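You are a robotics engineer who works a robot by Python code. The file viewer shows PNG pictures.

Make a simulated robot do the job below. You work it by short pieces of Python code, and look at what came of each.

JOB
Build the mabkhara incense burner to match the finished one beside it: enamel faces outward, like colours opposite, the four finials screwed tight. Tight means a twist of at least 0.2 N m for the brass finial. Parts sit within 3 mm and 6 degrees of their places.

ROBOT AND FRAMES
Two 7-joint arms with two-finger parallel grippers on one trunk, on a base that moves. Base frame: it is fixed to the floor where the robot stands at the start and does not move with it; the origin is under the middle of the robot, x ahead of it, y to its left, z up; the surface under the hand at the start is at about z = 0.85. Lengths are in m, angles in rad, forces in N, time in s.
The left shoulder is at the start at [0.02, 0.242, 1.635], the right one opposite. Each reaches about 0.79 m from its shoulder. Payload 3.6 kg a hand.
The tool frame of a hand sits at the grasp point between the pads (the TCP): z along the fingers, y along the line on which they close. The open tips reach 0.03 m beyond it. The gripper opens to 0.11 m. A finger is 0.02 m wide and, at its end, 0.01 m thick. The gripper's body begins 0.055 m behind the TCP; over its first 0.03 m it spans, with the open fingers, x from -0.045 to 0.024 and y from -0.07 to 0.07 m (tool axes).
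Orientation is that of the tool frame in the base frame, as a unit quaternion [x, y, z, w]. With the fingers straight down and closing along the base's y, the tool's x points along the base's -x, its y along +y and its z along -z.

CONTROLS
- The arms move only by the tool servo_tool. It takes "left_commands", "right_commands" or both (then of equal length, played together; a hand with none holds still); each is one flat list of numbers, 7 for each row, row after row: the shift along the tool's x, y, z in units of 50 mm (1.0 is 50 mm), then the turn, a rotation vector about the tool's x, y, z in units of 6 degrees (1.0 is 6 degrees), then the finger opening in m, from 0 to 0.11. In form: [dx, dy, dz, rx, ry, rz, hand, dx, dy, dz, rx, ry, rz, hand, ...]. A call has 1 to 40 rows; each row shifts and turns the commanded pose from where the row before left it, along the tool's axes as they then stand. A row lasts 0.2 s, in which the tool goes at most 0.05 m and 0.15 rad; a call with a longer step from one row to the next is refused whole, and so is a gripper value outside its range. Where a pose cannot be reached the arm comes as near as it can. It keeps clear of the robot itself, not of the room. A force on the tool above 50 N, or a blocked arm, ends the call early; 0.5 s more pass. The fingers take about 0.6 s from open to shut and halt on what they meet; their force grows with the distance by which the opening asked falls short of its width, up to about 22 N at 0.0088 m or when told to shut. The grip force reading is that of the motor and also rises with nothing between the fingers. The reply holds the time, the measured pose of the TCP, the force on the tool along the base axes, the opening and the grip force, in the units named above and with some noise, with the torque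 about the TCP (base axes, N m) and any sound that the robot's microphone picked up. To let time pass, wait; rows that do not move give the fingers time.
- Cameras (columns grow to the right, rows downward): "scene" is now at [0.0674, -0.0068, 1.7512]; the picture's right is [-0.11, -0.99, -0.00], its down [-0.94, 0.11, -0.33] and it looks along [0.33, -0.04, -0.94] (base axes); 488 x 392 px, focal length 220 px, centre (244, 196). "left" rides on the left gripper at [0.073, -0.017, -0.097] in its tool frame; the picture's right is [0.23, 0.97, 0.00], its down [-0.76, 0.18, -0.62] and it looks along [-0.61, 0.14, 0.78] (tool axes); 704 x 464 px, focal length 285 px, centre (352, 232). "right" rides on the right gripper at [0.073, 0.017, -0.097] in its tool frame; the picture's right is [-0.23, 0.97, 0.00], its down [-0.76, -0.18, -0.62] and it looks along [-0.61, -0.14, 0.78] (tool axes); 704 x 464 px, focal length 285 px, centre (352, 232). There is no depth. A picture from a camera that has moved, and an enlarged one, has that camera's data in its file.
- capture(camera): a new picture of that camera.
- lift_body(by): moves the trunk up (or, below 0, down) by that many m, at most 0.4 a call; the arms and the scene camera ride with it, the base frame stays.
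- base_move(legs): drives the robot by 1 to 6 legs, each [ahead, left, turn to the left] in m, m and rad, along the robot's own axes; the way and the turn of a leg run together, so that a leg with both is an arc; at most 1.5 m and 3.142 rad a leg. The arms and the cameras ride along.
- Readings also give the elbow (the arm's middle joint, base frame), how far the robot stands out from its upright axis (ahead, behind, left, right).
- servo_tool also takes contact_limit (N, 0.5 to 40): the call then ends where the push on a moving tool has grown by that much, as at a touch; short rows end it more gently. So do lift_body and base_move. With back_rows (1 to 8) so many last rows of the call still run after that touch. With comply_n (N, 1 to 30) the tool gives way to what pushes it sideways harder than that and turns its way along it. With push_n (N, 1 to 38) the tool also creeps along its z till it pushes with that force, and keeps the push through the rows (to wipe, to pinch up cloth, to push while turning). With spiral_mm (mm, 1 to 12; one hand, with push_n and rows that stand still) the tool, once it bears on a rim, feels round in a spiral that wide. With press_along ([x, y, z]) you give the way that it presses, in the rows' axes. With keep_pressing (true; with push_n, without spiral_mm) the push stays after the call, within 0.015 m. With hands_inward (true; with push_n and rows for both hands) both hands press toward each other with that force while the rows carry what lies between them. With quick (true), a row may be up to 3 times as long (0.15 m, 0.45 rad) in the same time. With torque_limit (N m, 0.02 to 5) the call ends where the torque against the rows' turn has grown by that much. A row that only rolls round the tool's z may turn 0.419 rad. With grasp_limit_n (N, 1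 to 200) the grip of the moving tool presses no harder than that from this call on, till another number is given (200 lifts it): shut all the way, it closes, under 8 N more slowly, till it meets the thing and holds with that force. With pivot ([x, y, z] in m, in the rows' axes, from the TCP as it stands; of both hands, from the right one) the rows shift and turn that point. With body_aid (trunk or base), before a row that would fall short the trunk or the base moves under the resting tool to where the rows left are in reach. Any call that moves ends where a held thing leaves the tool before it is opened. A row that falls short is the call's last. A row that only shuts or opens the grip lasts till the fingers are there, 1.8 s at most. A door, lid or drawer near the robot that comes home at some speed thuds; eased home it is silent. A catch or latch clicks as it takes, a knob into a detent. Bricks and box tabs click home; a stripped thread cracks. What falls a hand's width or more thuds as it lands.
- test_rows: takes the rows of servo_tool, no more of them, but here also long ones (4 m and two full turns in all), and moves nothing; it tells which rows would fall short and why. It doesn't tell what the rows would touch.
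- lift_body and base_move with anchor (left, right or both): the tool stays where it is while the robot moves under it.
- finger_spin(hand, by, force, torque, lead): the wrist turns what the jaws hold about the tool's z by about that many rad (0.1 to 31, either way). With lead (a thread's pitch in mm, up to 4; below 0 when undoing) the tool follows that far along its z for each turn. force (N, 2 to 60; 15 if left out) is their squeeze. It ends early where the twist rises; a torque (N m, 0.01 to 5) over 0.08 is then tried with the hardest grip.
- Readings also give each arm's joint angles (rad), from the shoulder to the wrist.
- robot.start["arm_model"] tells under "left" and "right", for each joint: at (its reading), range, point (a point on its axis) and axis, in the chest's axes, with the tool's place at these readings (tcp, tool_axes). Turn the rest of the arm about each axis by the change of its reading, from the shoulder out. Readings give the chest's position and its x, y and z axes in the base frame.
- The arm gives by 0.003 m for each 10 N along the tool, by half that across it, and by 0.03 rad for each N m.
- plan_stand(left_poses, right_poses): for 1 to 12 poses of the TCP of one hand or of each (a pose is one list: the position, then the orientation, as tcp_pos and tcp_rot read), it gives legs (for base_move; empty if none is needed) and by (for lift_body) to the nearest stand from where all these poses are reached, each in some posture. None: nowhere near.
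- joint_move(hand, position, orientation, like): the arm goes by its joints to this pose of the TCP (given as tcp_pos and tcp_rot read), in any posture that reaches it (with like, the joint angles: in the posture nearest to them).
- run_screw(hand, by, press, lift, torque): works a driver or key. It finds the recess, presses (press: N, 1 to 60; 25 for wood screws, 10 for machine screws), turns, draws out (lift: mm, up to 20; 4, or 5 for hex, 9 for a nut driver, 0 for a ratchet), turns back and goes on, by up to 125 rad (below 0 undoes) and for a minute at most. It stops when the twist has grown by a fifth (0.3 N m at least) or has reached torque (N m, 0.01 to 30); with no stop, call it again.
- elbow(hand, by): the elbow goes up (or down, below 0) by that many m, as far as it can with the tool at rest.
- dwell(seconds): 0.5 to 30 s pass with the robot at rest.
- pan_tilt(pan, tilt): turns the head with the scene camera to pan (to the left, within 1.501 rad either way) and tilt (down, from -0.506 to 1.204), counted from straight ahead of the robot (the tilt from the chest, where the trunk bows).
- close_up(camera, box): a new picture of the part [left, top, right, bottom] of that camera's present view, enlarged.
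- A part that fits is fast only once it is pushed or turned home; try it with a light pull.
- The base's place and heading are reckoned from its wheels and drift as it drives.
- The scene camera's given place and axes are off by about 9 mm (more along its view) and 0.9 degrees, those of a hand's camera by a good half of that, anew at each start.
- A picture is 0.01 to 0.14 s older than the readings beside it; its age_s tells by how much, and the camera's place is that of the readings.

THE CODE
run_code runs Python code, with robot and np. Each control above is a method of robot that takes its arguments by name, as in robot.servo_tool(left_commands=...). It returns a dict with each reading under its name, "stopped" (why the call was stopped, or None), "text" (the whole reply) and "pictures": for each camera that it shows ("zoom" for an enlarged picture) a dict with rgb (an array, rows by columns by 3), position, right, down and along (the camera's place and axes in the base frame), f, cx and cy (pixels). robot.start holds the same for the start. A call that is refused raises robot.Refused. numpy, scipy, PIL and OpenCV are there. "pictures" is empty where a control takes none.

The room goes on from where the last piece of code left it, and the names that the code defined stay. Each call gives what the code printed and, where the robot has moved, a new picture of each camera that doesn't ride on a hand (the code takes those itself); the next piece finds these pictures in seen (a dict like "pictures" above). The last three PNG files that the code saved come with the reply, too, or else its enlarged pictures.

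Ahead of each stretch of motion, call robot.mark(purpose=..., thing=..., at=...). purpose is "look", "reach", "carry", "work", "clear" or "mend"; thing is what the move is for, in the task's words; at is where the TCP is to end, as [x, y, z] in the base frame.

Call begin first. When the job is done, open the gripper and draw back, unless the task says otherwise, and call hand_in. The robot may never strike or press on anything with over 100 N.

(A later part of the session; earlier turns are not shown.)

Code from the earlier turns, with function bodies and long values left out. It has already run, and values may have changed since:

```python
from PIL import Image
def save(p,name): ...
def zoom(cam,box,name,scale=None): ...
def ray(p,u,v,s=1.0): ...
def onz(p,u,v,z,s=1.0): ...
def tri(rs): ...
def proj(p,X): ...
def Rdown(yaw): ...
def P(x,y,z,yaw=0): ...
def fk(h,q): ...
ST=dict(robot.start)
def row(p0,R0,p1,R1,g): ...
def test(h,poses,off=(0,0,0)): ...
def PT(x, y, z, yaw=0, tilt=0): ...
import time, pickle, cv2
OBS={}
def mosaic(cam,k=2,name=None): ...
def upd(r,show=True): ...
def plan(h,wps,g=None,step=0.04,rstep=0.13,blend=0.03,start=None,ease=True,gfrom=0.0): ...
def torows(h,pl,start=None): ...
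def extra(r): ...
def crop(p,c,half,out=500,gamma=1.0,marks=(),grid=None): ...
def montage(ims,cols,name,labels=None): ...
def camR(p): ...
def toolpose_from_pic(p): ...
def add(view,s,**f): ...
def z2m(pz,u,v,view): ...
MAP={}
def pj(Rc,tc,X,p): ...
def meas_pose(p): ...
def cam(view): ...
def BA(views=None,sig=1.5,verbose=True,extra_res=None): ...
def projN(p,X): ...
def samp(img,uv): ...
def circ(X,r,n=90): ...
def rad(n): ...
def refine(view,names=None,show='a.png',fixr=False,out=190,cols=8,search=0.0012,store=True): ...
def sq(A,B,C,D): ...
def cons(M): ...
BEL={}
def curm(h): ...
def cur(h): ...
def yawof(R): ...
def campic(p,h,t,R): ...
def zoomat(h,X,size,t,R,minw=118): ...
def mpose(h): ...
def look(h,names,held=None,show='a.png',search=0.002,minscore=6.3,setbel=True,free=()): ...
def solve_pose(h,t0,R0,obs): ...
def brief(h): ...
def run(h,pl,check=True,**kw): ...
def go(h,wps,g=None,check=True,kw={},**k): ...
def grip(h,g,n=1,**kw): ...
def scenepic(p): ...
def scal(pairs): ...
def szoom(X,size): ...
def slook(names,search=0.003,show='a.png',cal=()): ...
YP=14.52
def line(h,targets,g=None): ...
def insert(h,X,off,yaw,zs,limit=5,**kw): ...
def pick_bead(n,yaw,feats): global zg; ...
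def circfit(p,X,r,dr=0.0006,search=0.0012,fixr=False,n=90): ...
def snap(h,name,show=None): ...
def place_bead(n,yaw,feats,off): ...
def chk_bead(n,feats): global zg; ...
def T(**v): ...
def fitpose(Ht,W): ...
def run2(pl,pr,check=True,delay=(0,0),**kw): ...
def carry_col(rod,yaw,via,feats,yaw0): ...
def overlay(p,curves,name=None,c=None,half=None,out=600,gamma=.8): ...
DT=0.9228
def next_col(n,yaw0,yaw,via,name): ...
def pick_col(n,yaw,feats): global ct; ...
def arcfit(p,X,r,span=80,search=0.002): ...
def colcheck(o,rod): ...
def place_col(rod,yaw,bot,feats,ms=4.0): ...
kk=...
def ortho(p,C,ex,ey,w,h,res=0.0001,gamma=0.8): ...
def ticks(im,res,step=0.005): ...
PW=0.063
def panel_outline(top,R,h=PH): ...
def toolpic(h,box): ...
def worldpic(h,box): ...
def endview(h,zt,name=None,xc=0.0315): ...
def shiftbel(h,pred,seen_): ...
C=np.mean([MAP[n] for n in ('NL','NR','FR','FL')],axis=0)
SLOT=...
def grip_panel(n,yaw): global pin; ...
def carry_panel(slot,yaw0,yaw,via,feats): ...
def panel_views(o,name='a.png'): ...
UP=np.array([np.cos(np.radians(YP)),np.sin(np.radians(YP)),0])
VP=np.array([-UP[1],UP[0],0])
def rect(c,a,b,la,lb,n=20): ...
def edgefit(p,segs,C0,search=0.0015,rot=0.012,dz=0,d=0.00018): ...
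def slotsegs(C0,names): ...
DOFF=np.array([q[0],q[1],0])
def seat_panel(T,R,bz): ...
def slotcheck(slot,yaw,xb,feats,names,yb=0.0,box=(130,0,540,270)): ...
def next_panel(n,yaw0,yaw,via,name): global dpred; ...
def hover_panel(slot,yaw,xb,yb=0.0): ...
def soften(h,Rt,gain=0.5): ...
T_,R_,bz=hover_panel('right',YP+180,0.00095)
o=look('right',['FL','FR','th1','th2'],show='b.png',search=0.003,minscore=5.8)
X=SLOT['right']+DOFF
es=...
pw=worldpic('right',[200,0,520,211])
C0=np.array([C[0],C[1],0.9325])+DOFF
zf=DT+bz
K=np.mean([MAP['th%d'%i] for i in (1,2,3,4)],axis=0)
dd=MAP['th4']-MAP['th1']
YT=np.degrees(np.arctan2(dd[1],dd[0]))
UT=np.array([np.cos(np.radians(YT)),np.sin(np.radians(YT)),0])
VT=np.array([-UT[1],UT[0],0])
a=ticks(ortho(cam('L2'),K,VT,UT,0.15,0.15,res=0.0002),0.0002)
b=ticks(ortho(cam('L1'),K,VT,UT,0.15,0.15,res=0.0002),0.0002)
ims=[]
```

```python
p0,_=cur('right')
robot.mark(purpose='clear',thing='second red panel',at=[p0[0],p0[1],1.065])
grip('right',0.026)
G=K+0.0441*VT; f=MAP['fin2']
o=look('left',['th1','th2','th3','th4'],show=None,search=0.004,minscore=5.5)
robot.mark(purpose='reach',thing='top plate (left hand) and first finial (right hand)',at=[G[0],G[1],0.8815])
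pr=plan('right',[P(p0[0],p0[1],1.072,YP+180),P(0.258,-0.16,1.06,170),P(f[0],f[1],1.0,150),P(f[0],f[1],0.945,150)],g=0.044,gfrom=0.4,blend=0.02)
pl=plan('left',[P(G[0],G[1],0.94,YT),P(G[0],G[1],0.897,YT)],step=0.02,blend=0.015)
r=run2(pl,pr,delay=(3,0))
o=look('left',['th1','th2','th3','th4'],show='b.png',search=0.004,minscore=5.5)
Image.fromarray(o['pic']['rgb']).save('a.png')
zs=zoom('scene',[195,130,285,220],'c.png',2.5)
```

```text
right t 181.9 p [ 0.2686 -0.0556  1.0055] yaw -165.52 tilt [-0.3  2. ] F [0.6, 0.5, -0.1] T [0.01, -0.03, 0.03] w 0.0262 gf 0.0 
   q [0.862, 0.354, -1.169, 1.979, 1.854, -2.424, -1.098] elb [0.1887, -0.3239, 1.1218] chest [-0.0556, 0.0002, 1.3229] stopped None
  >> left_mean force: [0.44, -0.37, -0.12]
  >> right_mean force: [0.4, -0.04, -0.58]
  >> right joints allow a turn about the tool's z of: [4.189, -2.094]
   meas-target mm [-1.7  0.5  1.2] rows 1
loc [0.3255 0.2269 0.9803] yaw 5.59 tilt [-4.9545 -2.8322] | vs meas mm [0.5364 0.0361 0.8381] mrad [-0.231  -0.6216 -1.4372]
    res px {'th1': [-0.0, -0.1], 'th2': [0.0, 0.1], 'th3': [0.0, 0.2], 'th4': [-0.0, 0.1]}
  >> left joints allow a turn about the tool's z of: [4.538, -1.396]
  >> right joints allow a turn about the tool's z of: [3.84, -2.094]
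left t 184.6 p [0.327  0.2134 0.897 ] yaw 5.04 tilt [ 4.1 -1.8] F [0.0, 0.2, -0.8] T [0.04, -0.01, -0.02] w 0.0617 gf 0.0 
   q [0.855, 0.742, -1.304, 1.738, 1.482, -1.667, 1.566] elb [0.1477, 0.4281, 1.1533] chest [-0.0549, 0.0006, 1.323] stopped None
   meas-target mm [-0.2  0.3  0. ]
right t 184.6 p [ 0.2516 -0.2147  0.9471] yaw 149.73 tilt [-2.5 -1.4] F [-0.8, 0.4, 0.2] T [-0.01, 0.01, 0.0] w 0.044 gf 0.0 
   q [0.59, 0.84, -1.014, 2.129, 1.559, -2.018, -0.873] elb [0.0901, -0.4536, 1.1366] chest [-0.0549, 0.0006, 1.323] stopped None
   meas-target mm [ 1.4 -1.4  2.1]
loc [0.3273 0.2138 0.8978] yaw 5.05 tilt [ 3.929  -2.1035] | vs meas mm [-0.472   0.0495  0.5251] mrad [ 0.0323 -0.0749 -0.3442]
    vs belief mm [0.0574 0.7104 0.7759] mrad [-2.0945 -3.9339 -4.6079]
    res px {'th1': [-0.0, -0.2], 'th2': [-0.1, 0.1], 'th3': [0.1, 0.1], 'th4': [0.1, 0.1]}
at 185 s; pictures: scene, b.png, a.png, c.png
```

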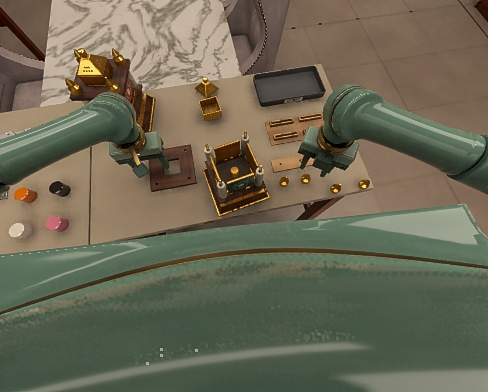

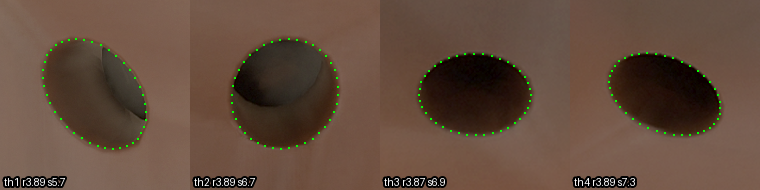

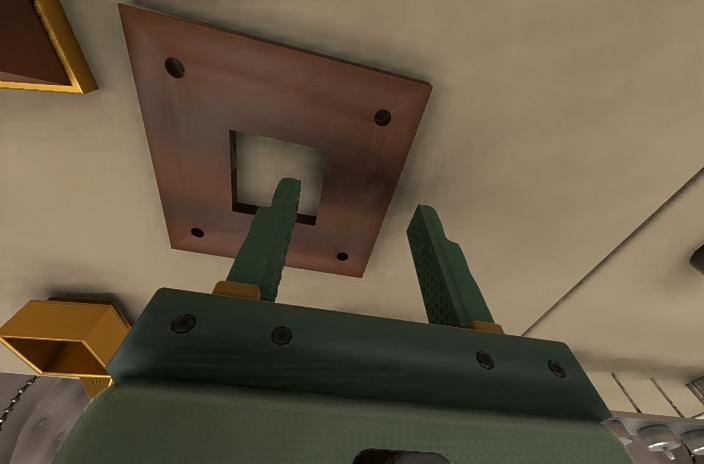

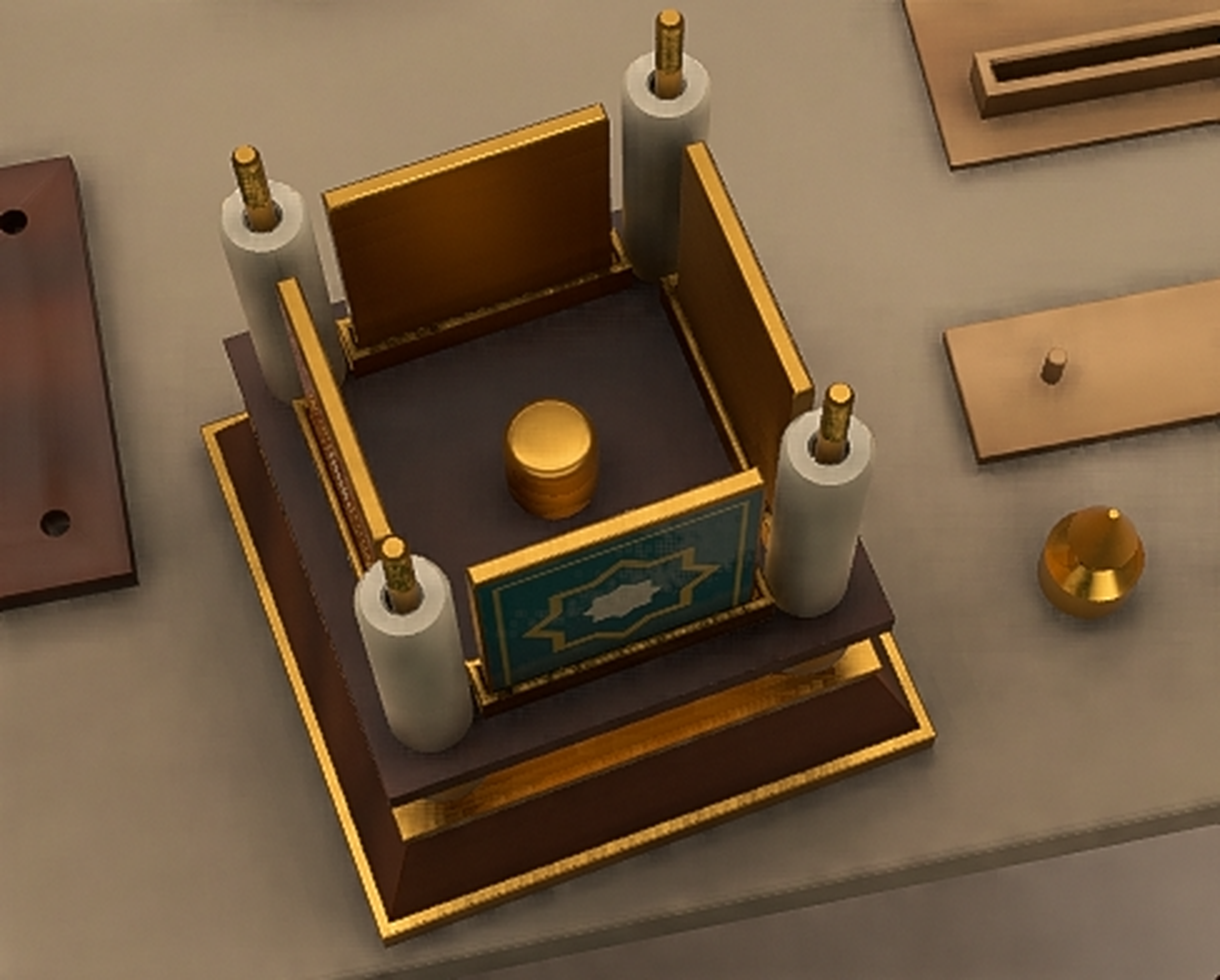

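```python
RT=Rdown(np.radians(YT)); soften('left',RT)
run('left',line('left',[([G[0],G[1],z],RT) for z in (0.892,0.887,0.884,0.8817)]),contact_limit=5)
o=look('left',['th1','th2','th3','th4'],show=None,search=0.003,minscore=5.0)
grip('left',0.0)
o=look('left',['th1','th2','th3','th4'],show='b.png',search=0.003,minscore=5.0)
HT={n:o['R'].inv().apply(MAP[n]-o['t']) for n in ('th1','th2','th3','th4')}; print(HT)
Image.fromarray(o['pic']['rgb']).save('a.png')
```

```text
left t 185.8 p [0.3272 0.2123 0.882 ] yaw 5.62 tilt [ 2.1 -1.9] F [1.1, 0.5, -0.3] T [0.04, 0.04, 0.0] w 0.0617 gf 0.0 
   q [0.831, 0.721, -1.307, 1.691, 1.443, -1.628, 1.541] elb [0.1448, 0.4262, 1.1478] chest [-0.055, 0.0005, 1.3229] stopped None
  >> left joints allow a turn about the tool's z of: [4.538, -1.396]
   meas-target mm [ 0.  -0.8  0.3] rows 4
loc [0.3276 0.2126 0.8821] yaw 5.55 tilt [ 2.1826 -1.3707] | vs meas mm [ 0.4103 -0.3328 -0.1264] mrad [ 0.1467 -0.9424 -1.6467]
    vs belief mm [ 0.4161 -0.5093  0.3738] mrad [-1.375  -2.1799  3.9908]
    res px {'th1': [0.1, -0.2], 'th2': [-0.2, 0.1], 'th3': [0.2, -0.0], 'th4': [-0.1, 0.2]}
left t 187.0 p [0.3272 0.2119 0.8821] yaw 5.62 tilt [2.  0.1] F [0.0, -0.2, 0.2] T [0.05, -0.05, -0.02] w 0.0387 gf 21.9 
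   q [0.833, 0.719, -1.307, 1.691, 1.445, -1.632, 1.543] elb [0.1493, 0.427, 1.1466] chest [-0.0549, 0.0006, 1.3229] stopped None
  >> left_mean force: [-0.01, -0.1, 0.1]
  >> right_mean force: [-0.02, -0.09, 0.06]
  >> left joints allow a turn about the tool's z of: [4.538, -1.396]
   meas-target mm [-0.4 -0.7  0. ] rows 1
loc [0.3273 0.2133 0.8811] yaw 5.52 tilt [1.8794 0.2262] | vs meas mm [ 0.0544  0.6926 -1.1942] mrad [-0.3863 -1.3672 -1.9401]
    vs belief mm [-0.3193  0.677  -0.9889] mrad [ 1.5977  0.303  -0.4046]
    res px {'th1': [0.3, -0.0], 'th2': [-0.1, -0.0], 'th3': [0.1, -0.3], 'th4': [-0.3, 0.3]}
{'th1': array([ 0.0465, -0.0901,  0.0219]), 'th2': array([0.0462, 0.0019, 0.0219]), 'th3': array([-0.0459,  0.0016,  0.0221]), 'th4': array([-0.0456, -0.0904,  0.0221])}
at 187 s; pictures: scene, b.png, a.png
```

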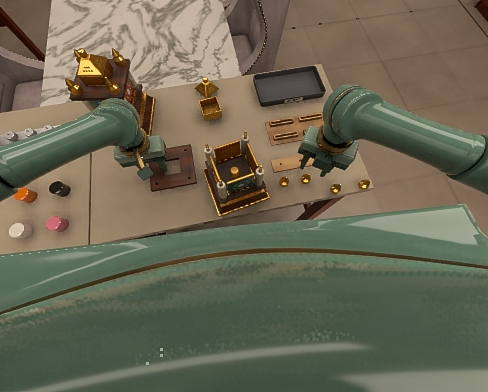

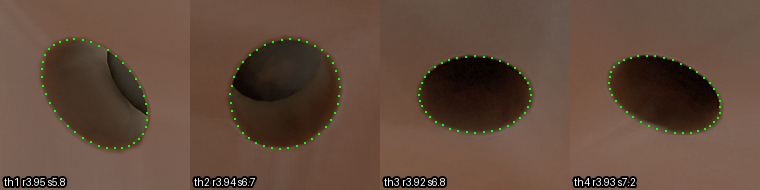

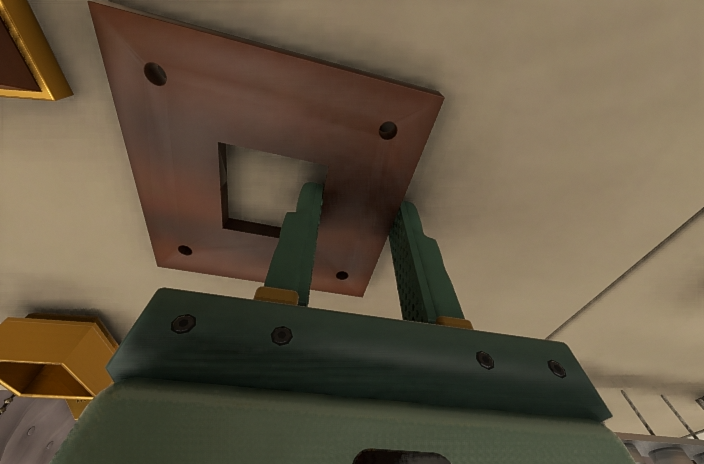

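```python
Gp=C+0.0441*VP; zt=0.0221+0.0092
robot.mark(purpose='carry',thing='top plate onto the four rods',at=[Gp[0],Gp[1],1.026])
p0,_=cur('left')
r=go('left',[P(p0[0],p0[1],0.95,YT),P(0.322,0.2,1.072,YT+2),P(Gp[0],Gp[1],1.074,YP),P(Gp[0],Gp[1],1.064,YP)],step=0.035,blend=0.02)
o=look('left',[],held={n:(HT[n],0.00393) for n in HT},show='b.png',setbel=True)
pL=snap('left','L11','a.png')
zs=zoom('scene',[180,110,300,220],'c.png',2.5)
```

```text
left t 190.0 p [0.2484 0.0319 1.0659] yaw 14.59 tilt [-2.5  3.7] F [0.2, -0.1, -0.7] T [0.03, 0.04, 0.02] w 0.0387 gf 21.7 
   q [1.363, 0.346, -1.532, 2.059, 2.002, -2.014, 2.625] elb [0.257, 0.3185, 1.2424] chest [-0.0552, 0.0003, 1.3217] stopped None
  >> left joints allow a turn about the tool's z of: [5.934, -0.524]
   meas-target mm [-0.2  0.5  1.9] rows 13
loc [0.2488 0.0327 1.0656] yaw 14.54 tilt [-3.6249  3.3587] | vs meas mm [0. 0. 0.] mrad [0. 0. 0.]
    vs belief mm [0.2203 1.2593 1.6449] mrad [3.3595 3.6242 0.4341]
    res px {}
    held th1 [ 46.4387 -90.1283  21.9439] r 3.91
    held th2 [46.1394  1.906  21.9348] r 3.91
    held th3 [-45.9578   1.6436  22.0707] r 3.88
    held th4 [-45.5369 -90.3727  22.073 ] r 3.90
at 190 s; pictures: scene, b.png, a.png, c.png
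```

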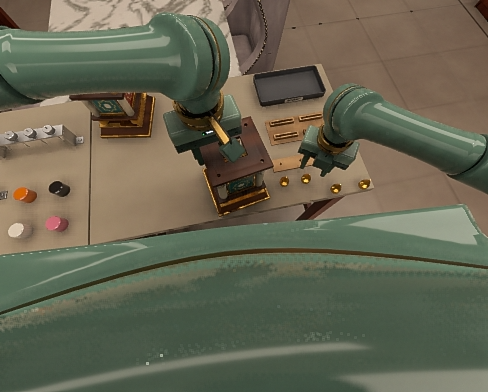

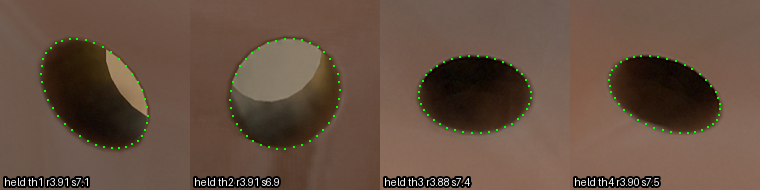

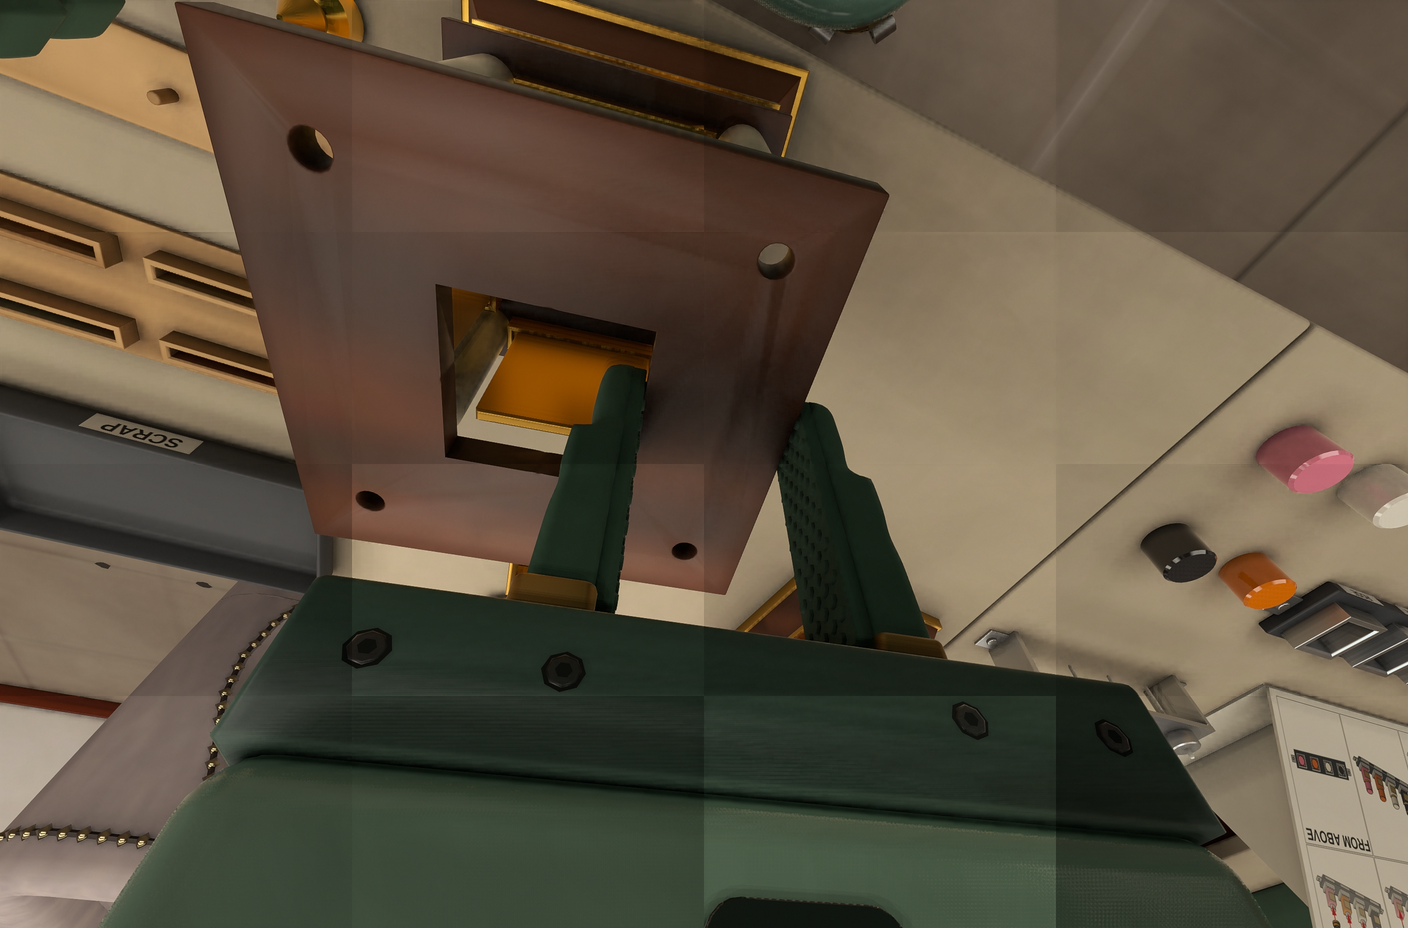

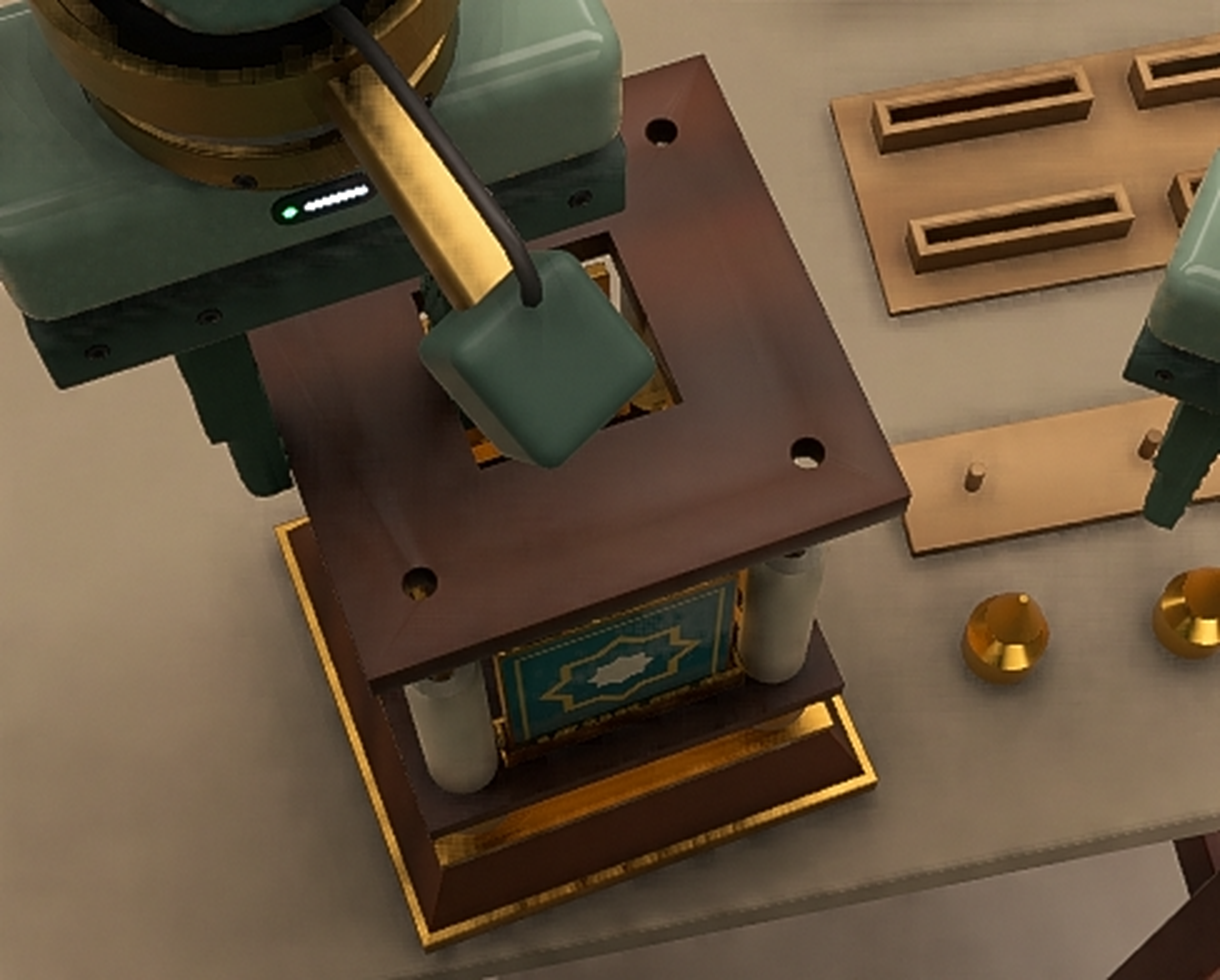

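```python
def gray(im): 
    a=np.sqrt(np.asarray(im).astype(np.float32).sum(2)+10); return (a-a.mean())/a.std()
def patchobs(ref,h,X,size,t,R,search=0.004):
    z=zoomat(h,X,size*0.75+search,t,R)
    if z is None: return None
    p=campic(z,h,t,R); res=max(0.00012,size/160)
    A=ortho(ref,X,[0,1,0],[1,0,0],size,size,res,1); B=ortho(p,X,[0,1,0],[1,0,0],size+2*search,size+2*search,res,1)
    def f(im):
        g=cv2.GaussianBlur(gray(im),(0,0),1.2); return np.hypot(cv2.Sobel(g,cv2.CV_32F,1,0),cv2.Sobel(g,cv2.CV_32F,0,1))
    m=cv2.matchTemplate(f(B),f(A),cv2.TM_CCOEFF_NORMED); j,i=np.unravel_index(m.argmax(),m.shape)
    def sub(a,b,c): return 0.5*(a-c)/(a-2*b+c)
    if not(0<i<m.shape[1]-1 and 0<j<m.shape[0]-1): return None
    di=i+sub(*m[j,i-1:i+2])-(B.size[0]-A.size[0])/2; dj=j+sub(*m[j-1:j+2,i])-(B.size[1]-A.size[1])/2
    Y=np.array(X)+[dj*res,di*res,0]; uv=projN(p,Y)
    return (uv-[z['cx'],z['cy']])/z['f'],m.max(),(Y-X),A,B
PATCH={}
for n,(u,v,z,s) in dict(pRimNL=(895,105,0.856,0.016),pSeam=(1355,340,0.85,0.03),pPink=(1352,478,0.876,0.04),pScrew=(1030,640,0.853,0.025),pRack1=(262,280,0.864,0.014),pRack2=(222,262,0.864,0.018),pPeg=(284,124,0.865,0.012)).items():
    MAP[n]=onz(cam('L10'),u,v,z,0.5); PATCH[n]=('L10',s)
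def look2(h,names,circles=(),show='b.png'):
    t0,R0,c=mpose(h); obs={}; ims=[];labs=[]
    if circles: obs.update(look(h,circles,show=None,search=0.003,minscore=5.8,setbel=False)['obs'])
    for n in names:
        v,s=PATCH[n]; r=patchobs(cam(v),h,MAP[n],s,t0,R0)
        if r is None: continue
        ims+=[r[3].resize((190,190)),r[4].resize((190,190))]; labs+=[n,'%.2f %s'%(r[1],np.round(r[2][:2]*1000,1))]
        if r[1]>0.6: obs[n]=r[0]
    t,R,e=solve_pose(h,t0,R0,obs)
    print('loc',t,'yaw %.2f'%yawof(R),'tilt',R.as_matrix()[:2,2]*1000,'| vs meas mm',(t-t0)*1000,'mrad',(R*R0.inv()).as_rotvec()*1000,'\n   ',e)
    if show and ims: montage(ims,8,show,labs)
    BEL[h]=(t,R); return dict(t=t,R=R,obs=obs)
Hd=o['held']; pr=[('th1','NR'),('th2','NL'),('th3','FL'),('th4','FR')]
o2=look2('left',list(PATCH))
for a,b in pr: print(a,b,(o2['t']+o2['R'].apply(Hd[a])-MAP[b])*1000)
p=campic(OBS['L11'],'left',o2['t'],o2['R']); C0=np.array([C[0],C[1],DT])+DOFF
ticks(ortho(p,C0-0.06*UP,VP,UP,0.17,0.05,res=0.00012),0.00012).save('a.png')
ticks(ortho(cam('L9'),kk-0.06*UP,VP,UP,0.17,0.05,res=0.00012),0.00012).save('c.png')
```

```text
loc [0.2478 0.0324 1.0662] yaw 14.45 tilt [-3.0698  2.492 ] | vs meas mm [-1.0073 -0.2202  0.5484] mrad [-0.8722 -0.5503 -1.6319] 
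    {'pRimNL': [0.2, 0.1], 'pSeam': [-0.5, -0.2], 'pPink': [0.5, 0.0], 'pScrew': [0.0, 0.1], 'pPeg': [-0.1, -0.1]}
th1 NR [-1.3806  1.0174 25.4166]
th2 NL [-0.9766  1.1137 25.7434]
th3 FL [-0.8094  0.7436 25.3573]
th4 FR [-1.3687  0.6446 25.0735]
at 190 s; pictures: b.png, a.png, c.png
```

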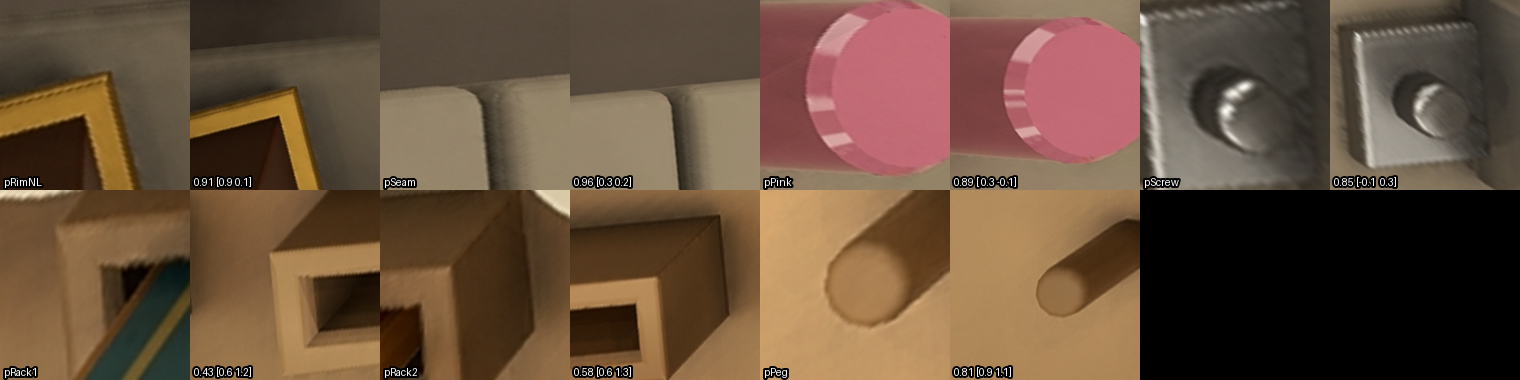

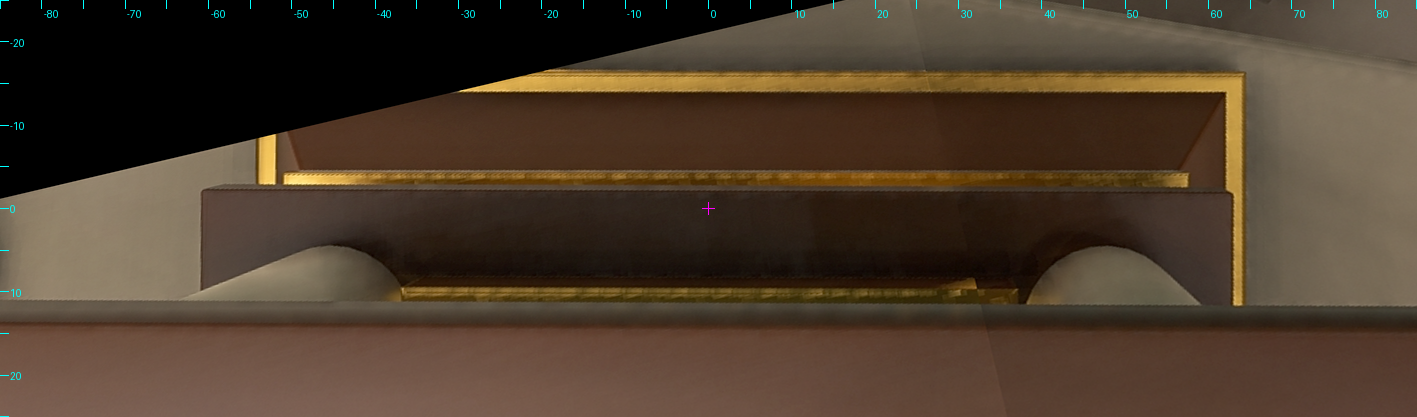

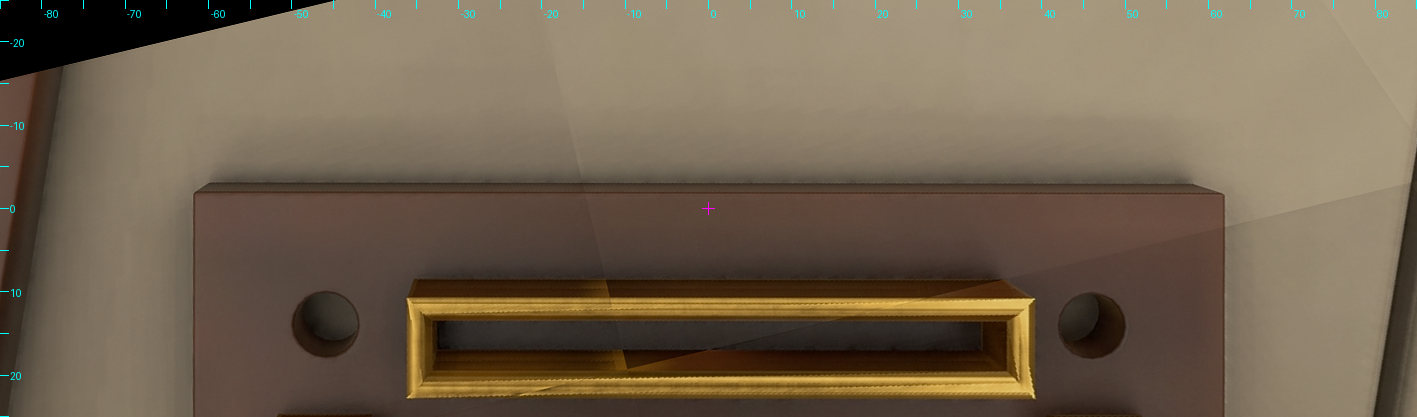

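```python
txy,yw,e=fitpose([Hd[a] for a,b in pr],[MAP[b] for a,b in pr]); print(txy,yw)
Rt=Rdown(np.radians(yw)); zh=1.0187+0.0312
soften('left',Rt,0.6)
r=run('left',line('left',[([txy[0],txy[1],zh+0.007],Rt),([txy[0],txy[1],zh+0.003],Rt)]))
o2=look2('left',['pRimNL','pSeam','pPink','pScrew','pPeg'])
E=np.array([o2['t']+o2['R'].apply(Hd[a])-MAP[b] for a,b in pr]); print(E*1000)
ims=[]
for a,b in pr[:2]:
    p=campic(zoomat('left',MAP[b],0.012,o2['t'],o2['R']),'left',o2['t'],o2['R']); ims.append(overlay(p,[circ(MAP[b],0.002,24),circ(MAP[b]-[0,0,0.001],0.003,30)],half=130,out=450,gamma=.6))
montage(ims,2,'a.png')
```

```text
[0.2487 0.0316] 14.723132941813148
left t 190.7 p [0.2495 0.0288 1.052 ] yaw 14.48 tilt [-2.5  3.7] F [0.0, -0.2, -1.7] T [0.06, -0.01, -0.01] w 0.0387 gf 22.1 
   q [1.328, 0.339, -1.545, 2.035, 1.955, -2.0, 2.601] elb [0.2543, 0.3192, 1.2303] chest [-0.0554, 0.0003, 1.3217] stopped None
  >> left joints allow a turn about the tool's z of: [5.934, -0.524]
   meas-target mm [ 0.8 -2.8 -0.9] rows 2
loc [0.2491 0.0302 1.0513] yaw 14.39 tilt [-3.5221  2.1084] | vs meas mm [-0.2655  0.8743 -0.6466] mrad [-1.4822  0.8296 -1.1761] 
    {'pRimNL': [0.2, 0.3], 'pSeam': [-0.0, -0.2], 'pPink': [0.0, -0.0], 'pScrew': [-0.1, -0.1], 'pPeg': [-0.0, -0.1]}
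[[-0.1903 -1.182  10.5391]
 [ 0.3013 -1.0635 10.8417]
 [ 0.4906 -1.5212 10.4063]
 [-0.1563 -1.6425 10.1468]]
at 191 s; pictures: scene, b.png, a.png
```

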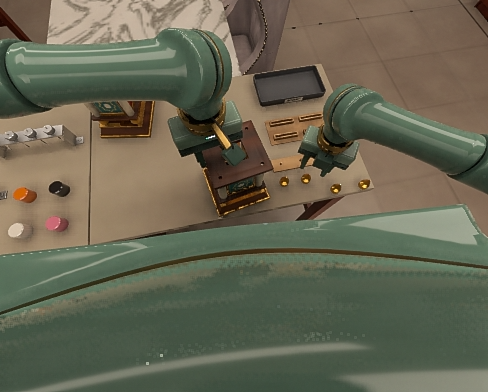

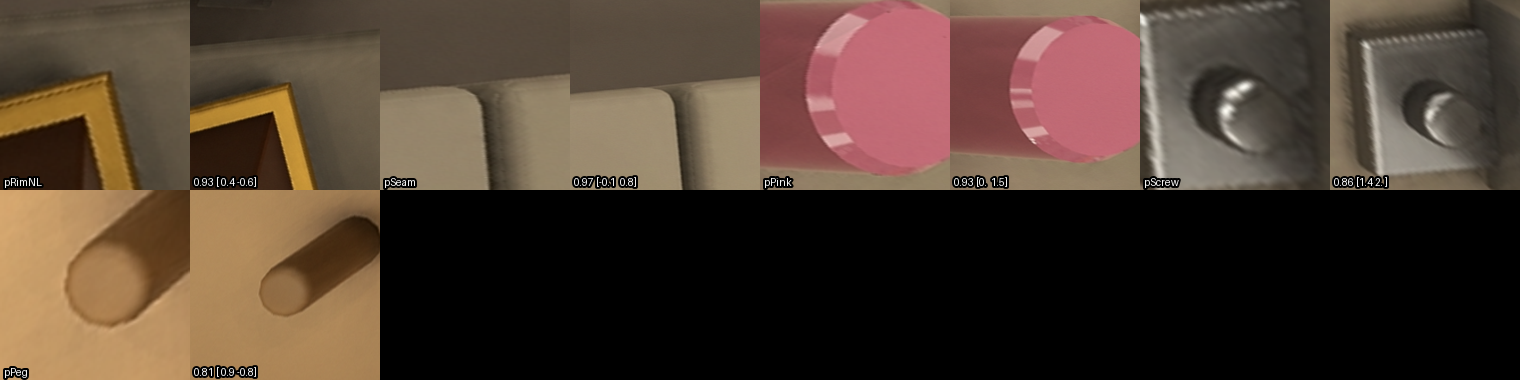

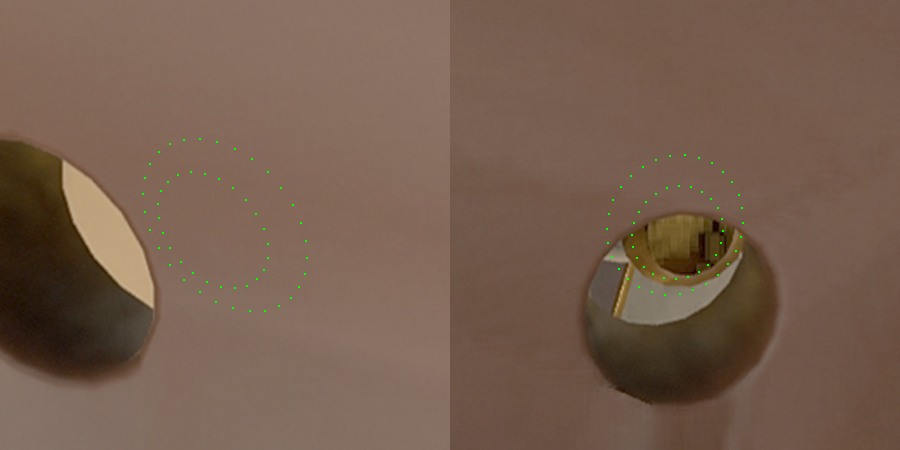

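```python
t,R=BEL['left']; BEL['left']=(t+[0.0001,-0.0002,0],R); soften('left',Rt,0.7)
zf=0.9945+0.0312
zs_=[1.0513,1.050,1.0485,1.047,1.045,1.042,1.037,1.032,zf+0.003,zf+0.001,zf-0.001,zf-0.0025]
r=run('left',line('left',[([txy[0],txy[1],z],Rt) for z in zs_]),contact_limit=7)
o=look('left',['NL','NR','FL','FR'],held={n:(HT[n],0.00393) for n in HT},show='b.png',search=0.003,minscore=5)
Image.fromarray(o['pic']['rgb']).save('a.png')
```

```text
left t 193.1 p [0.2486 0.0314 1.0361] yaw 14.93 tilt [ 0.5 -4. ] F [-0.7, 0.8, -1.2] T [0.02, 0.01, 0.01] w 0.0387 gf 22.2 
   q [1.274, 0.346, -1.545, 2.032, 1.894, -1.997, 2.59] elb [0.2496, 0.3197, 1.2186] chest [-0.0555, 0.0002, 1.3213] stopped stopped in row 9 (left hand): the force on the tool changed by as much as was asked; the commanded pose now lies on the row's line, as far along as the tool got
  >> left joints allow a turn about the tool's z of: [5.934, -0.524]
  >> stopped in row 9 (left hand): the force on the tool changed by as much as was asked; the commanded pose now lies on the row's line, as far along as the tool got
   meas-target mm [-0.1 -0.2 12.9] rows 12
loc [0.2486 0.0307 1.0345] yaw 14.81 tilt [-0.1131 -2.4942] | vs meas mm [-0.029  -0.4395 -0.7734] mrad [-0.1329  0.095  -1.891 ]
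    res px {'NL': [-0.0, 0.0], 'NR': [0.0, 0.0], 'FL': [-0.0, -0.1], 'FR': [-0.1, 0.0]}
    held th1 [ 46.1668 -90.3978  21.9439] r 3.97
    held th2 [46.177   1.9597 21.9348] r 3.97
    held th3 [-46.1281   1.7144  22.0707] r 3.97
    held th4 [-45.559  -90.4687  22.073 ] r 3.89
at 193 s; pictures: scene, b.png, a.png
```

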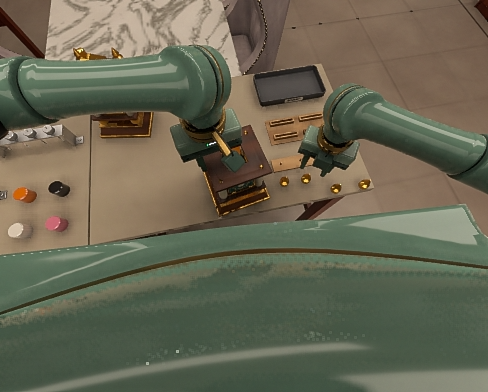

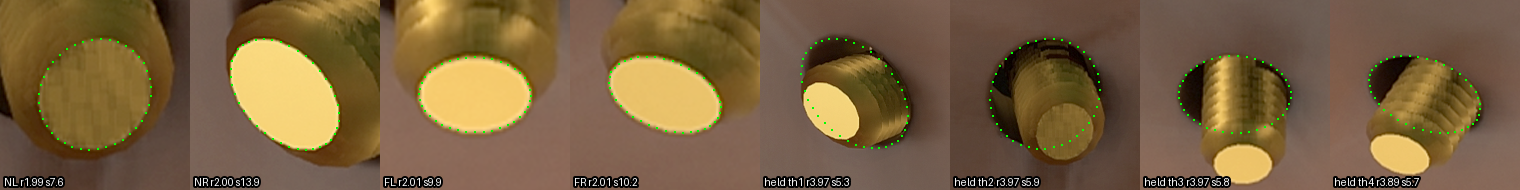

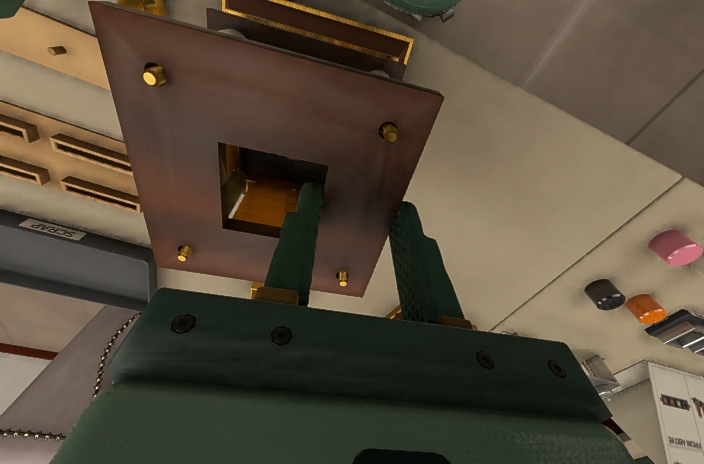

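```python
E=np.array([o['t']+o['R'].apply(Hd[a])-MAP[b] for a,b in pr]); print(E*1000)
zs=zoom('scene',[200,150,285,220],'a.png',2.5)
zr=robot.capture(camera='right')['pictures']['right']; save(zr,'b.png')
```

```text
[[ 0.1092 -0.9502 -5.8048]
 [-0.0402 -0.9962 -5.9895]
 [-0.015  -0.814  -6.2263]
 [-0.0208 -0.7716 -5.999 ]]
at 193 s; pictures: a.png, b.png
```

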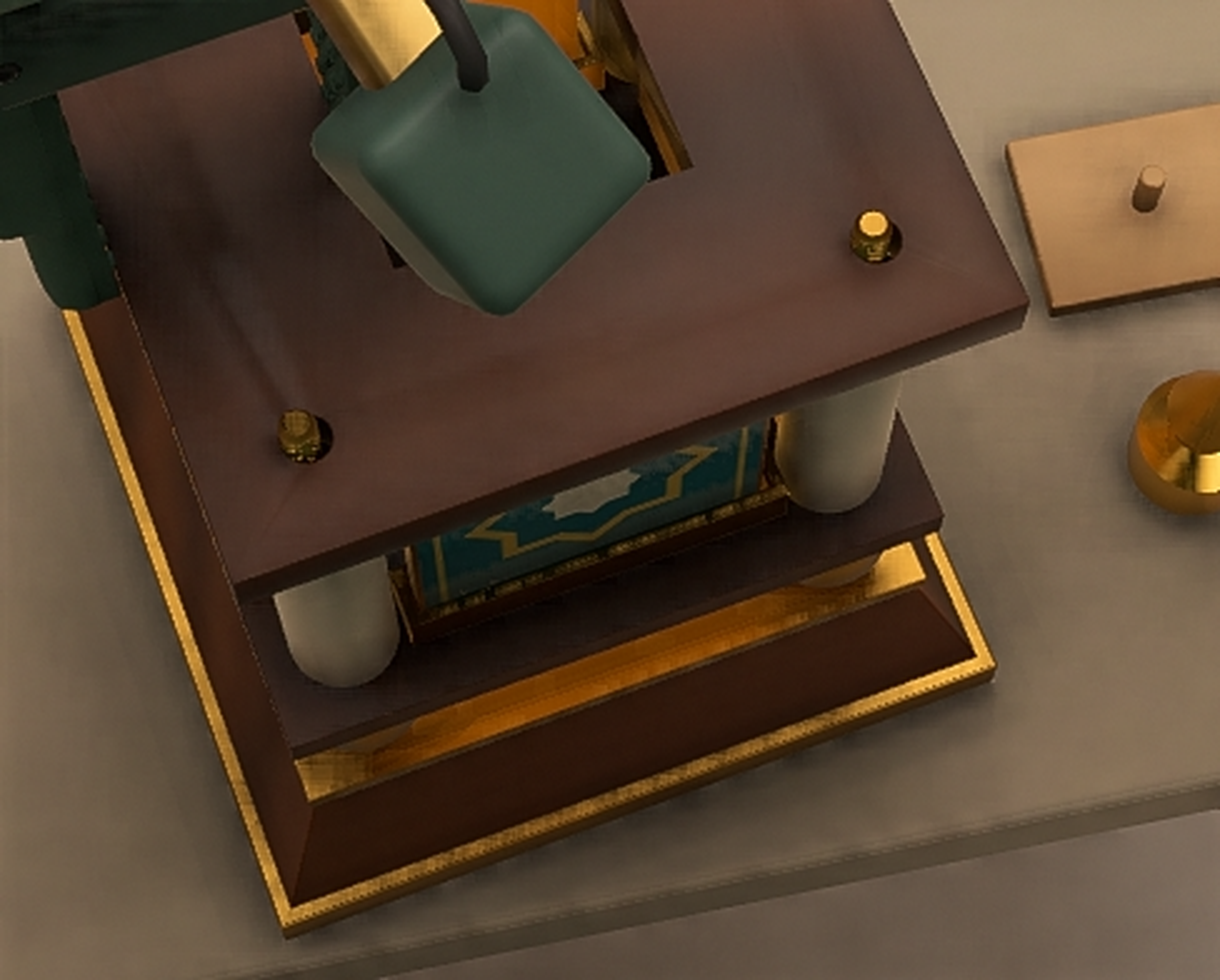

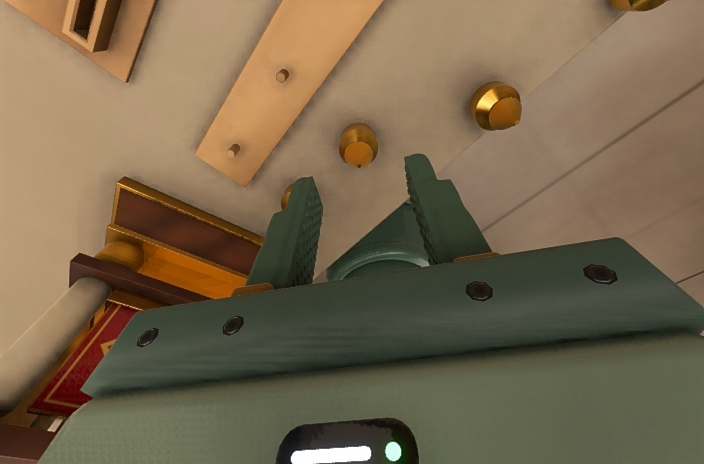

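```python
zs_=[1.034,1.032,1.030,zf+0.002,zf,zf-0.002]
r=run('left',line('left',[([txy[0],txy[1]+0.0002,z],Rt) for z in zs_]),contact_limit=8)
o=look('left',['NL','NR','FL','FR'],held={n:(HT[n],0.00393) for n in HT},show='b.png',search=0.003,minscore=5)
print(np.array([o['t']+o['R'].apply(Hd[a])-MAP[b] for a,b in pr])*1000)
z=robot.close_up(camera='right',box=[0,230,300,428])['pictures']['zoom']; save(z,'a.png')
```

```text
left t 195.0 p [0.2485 0.0318 1.0271] yaw 14.93 tilt [-1.5 -4.2] F [1.0, -0.1, -1.5] T [0.03, 0.01, -0.01] w 0.0387 gf 21.7 
   q [1.258, 0.349, -1.55, 2.023, 1.869, -1.986, 2.574] elb [0.244, 0.3194, 1.2104] chest [-0.0553, 0.0002, 1.3213] stopped stopped in row 6 (left hand): the force on the tool changed by as much as was asked; the commanded pose now lies on the row's line, as far along as the tool got
  >> left joints allow a turn about the tool's z of: [5.934, -0.524]
  >> stopped in row 6 (left hand): the force on the tool changed by as much as was asked; the commanded pose now lies on the row's line, as far along as the tool got
   meas-target mm [-0.2  0.   3.4] rows 6
loc [0.2491 0.0318 1.027 ] yaw 14.79 tilt [-0.2615 -2.4469] | vs meas mm [ 0.2126  0.0118 -0.6416] mrad [ 1.1131 -0.2104 -2.6308]
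    res px {'NL': [-0.1, 0.1], 'NR': [0.1, -0.1], 'FL': [0.0, 0.1], 'FR': [0.0, -0.0]}
    held th1 [ 46.1274 -90.0977  21.9439] r 3.85
    held th2 [46.1718  1.9215 21.9348] r 3.97
    held th3 [-46.1272   1.6934  22.0707] r 4.00
    held th4 [-45.7347 -90.4811  22.073 ] r 3.97
[[  0.5602   0.1377 -13.3764]
 [  0.4299   0.0967 -13.5534]
 [  0.4602   0.2596 -13.8023]
 [  0.4351   0.297  -13.5826]]
at 195 s; pictures: scene, b.png, a.png
```

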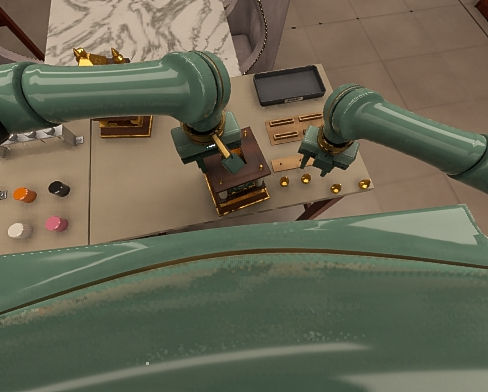

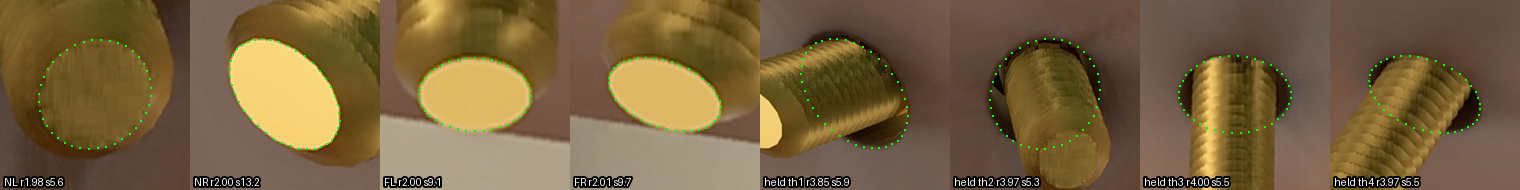

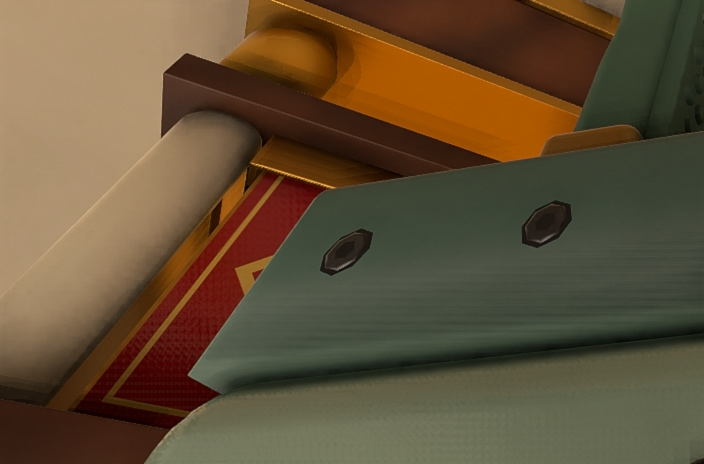

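```python
ims=[];labs=[]
for nm,z,r in (('shoulder',0.865,0.013),('spear',0.876,0.009),('tip',0.891,0.0012)):
    for n,vs in (('fin1',['R4','R5','R6','R9','R14','L10']),('fin2',['R5','R9','R13','R14','R3','R11'])):
        rs=[];rr_=[]
        for v in vs:
            p=cam(v); X=np.array([MAP[n][0],MAP[n][1],z]); Y,rr,sc=circfit(p,X,r,dr=min(0.0004,r*0.1),search=0.0015)
            rs.append(ray(p,*projN(p,Y))); rr_.append(round(rr*1000,2))
            if n=='fin2' and v in vs[:4]: ims.append(overlay(p,[circ(Y,rr,40)],out=300)); labs.append('%s %s s%.1f'%(nm,v,sc))
        print(nm,n,tri(rs),rr_)
montage(ims,4,'a.png',labs)
t,R=cur('left'); X=MAP['FL']-[0,0,0.007]
p=campic(zoomat('left',X,0.012,t,R),'left',t,R); d=X-p['position']; d[2]=0; d/=np.linalg.norm(d)
a=ticks(ortho(p,X-d*0.003,[d[1],-d[0],0],[0,0,-1],0.012,0.018,res=0.000025),0.000025,0.001)
p=cam('L3'); X=MAP['NL']-[0,0,0.007]; d=X-p['position']; d[2]=0; d/=np.linalg.norm(d)
b=ticks(ortho(p,X-d*0.003,[d[1],-d[0],0],[0,0,-1],0.012,0.018,res=0.000025),0.000025,0.001)
p=cam('R8'); X=MAP['NR']-[0,0,0.007]; d=X-p['position']; d[2]=0; d/=np.linalg.norm(d)
c=ticks(ortho(p,X-d*0.003,[d[1],-d[0],0],[0,0,-1],0.012,0.018,res=0.000025),0.000025,0.001)
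montage([a,b,c],3,'b.png')
```

```text
shoulder fin1 (array([ 0.2485, -0.15  ,  0.8648]), [0.0002, 0.0005, 0.0004, 0.0001, 0.0002, 0.0001]) [np.float64(12.92), np.float64(12.98), np.float64(12.88), np.float64(12.9), np.float64(12.89), np.float64(12.92)]
shoulder fin2 (array([ 0.2504, -0.2131,  0.8649]), [0.0004, 0.0001, 0.0002, 0.0003, 0.0003, 0.0001]) [np.float64(12.97), np.float64(12.91), np.float64(12.91), np.float64(12.9), np.float64(12.87), np.float64(12.92)]
spear fin1 (array([ 0.2485, -0.1499,  0.8758]), [0.0001, 0.0005, 0.0003, 0.0001, 0.0005, 0.0001]) [np.float64(8.97), np.float64(9.0), np.float64(8.92), np.float64(8.94), np.float64(8.98), np.float64(8.97)]
spear fin2 (array([ 0.2504, -0.2131,  0.8759]), [0.0004, 0.0001, 0.0002, 0.0003, 0.0003, 0.0002]) [np.float64(9.0), np.float64(8.93), np.float64(8.92), np.float64(8.96), np.float64(8.98), np.float64(8.94)]
tip fin1 (array([ 0.2485, -0.1499,  0.8909]), [0.0001, 0.0005, 0.0003, 0.0001, 0.0002, 0.0001]) [np.float64(1.17), np.float64(1.16), np.float64(1.18), np.float64(1.16), np.float64(1.15), np.float64(1.17)]
tip fin2 (array([ 0.2504, -0.2131,  0.8909]), [0.0005, 0.0001, 0.0002, 0.0002, 0.0003, 0.0001]) [np.float64(1.18), np.float64(1.22), np.float64(1.16), np.float64(1.17), np.float64(1.26), np.float64(1.23)]
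at 195 s; pictures: a.png, b.png
```

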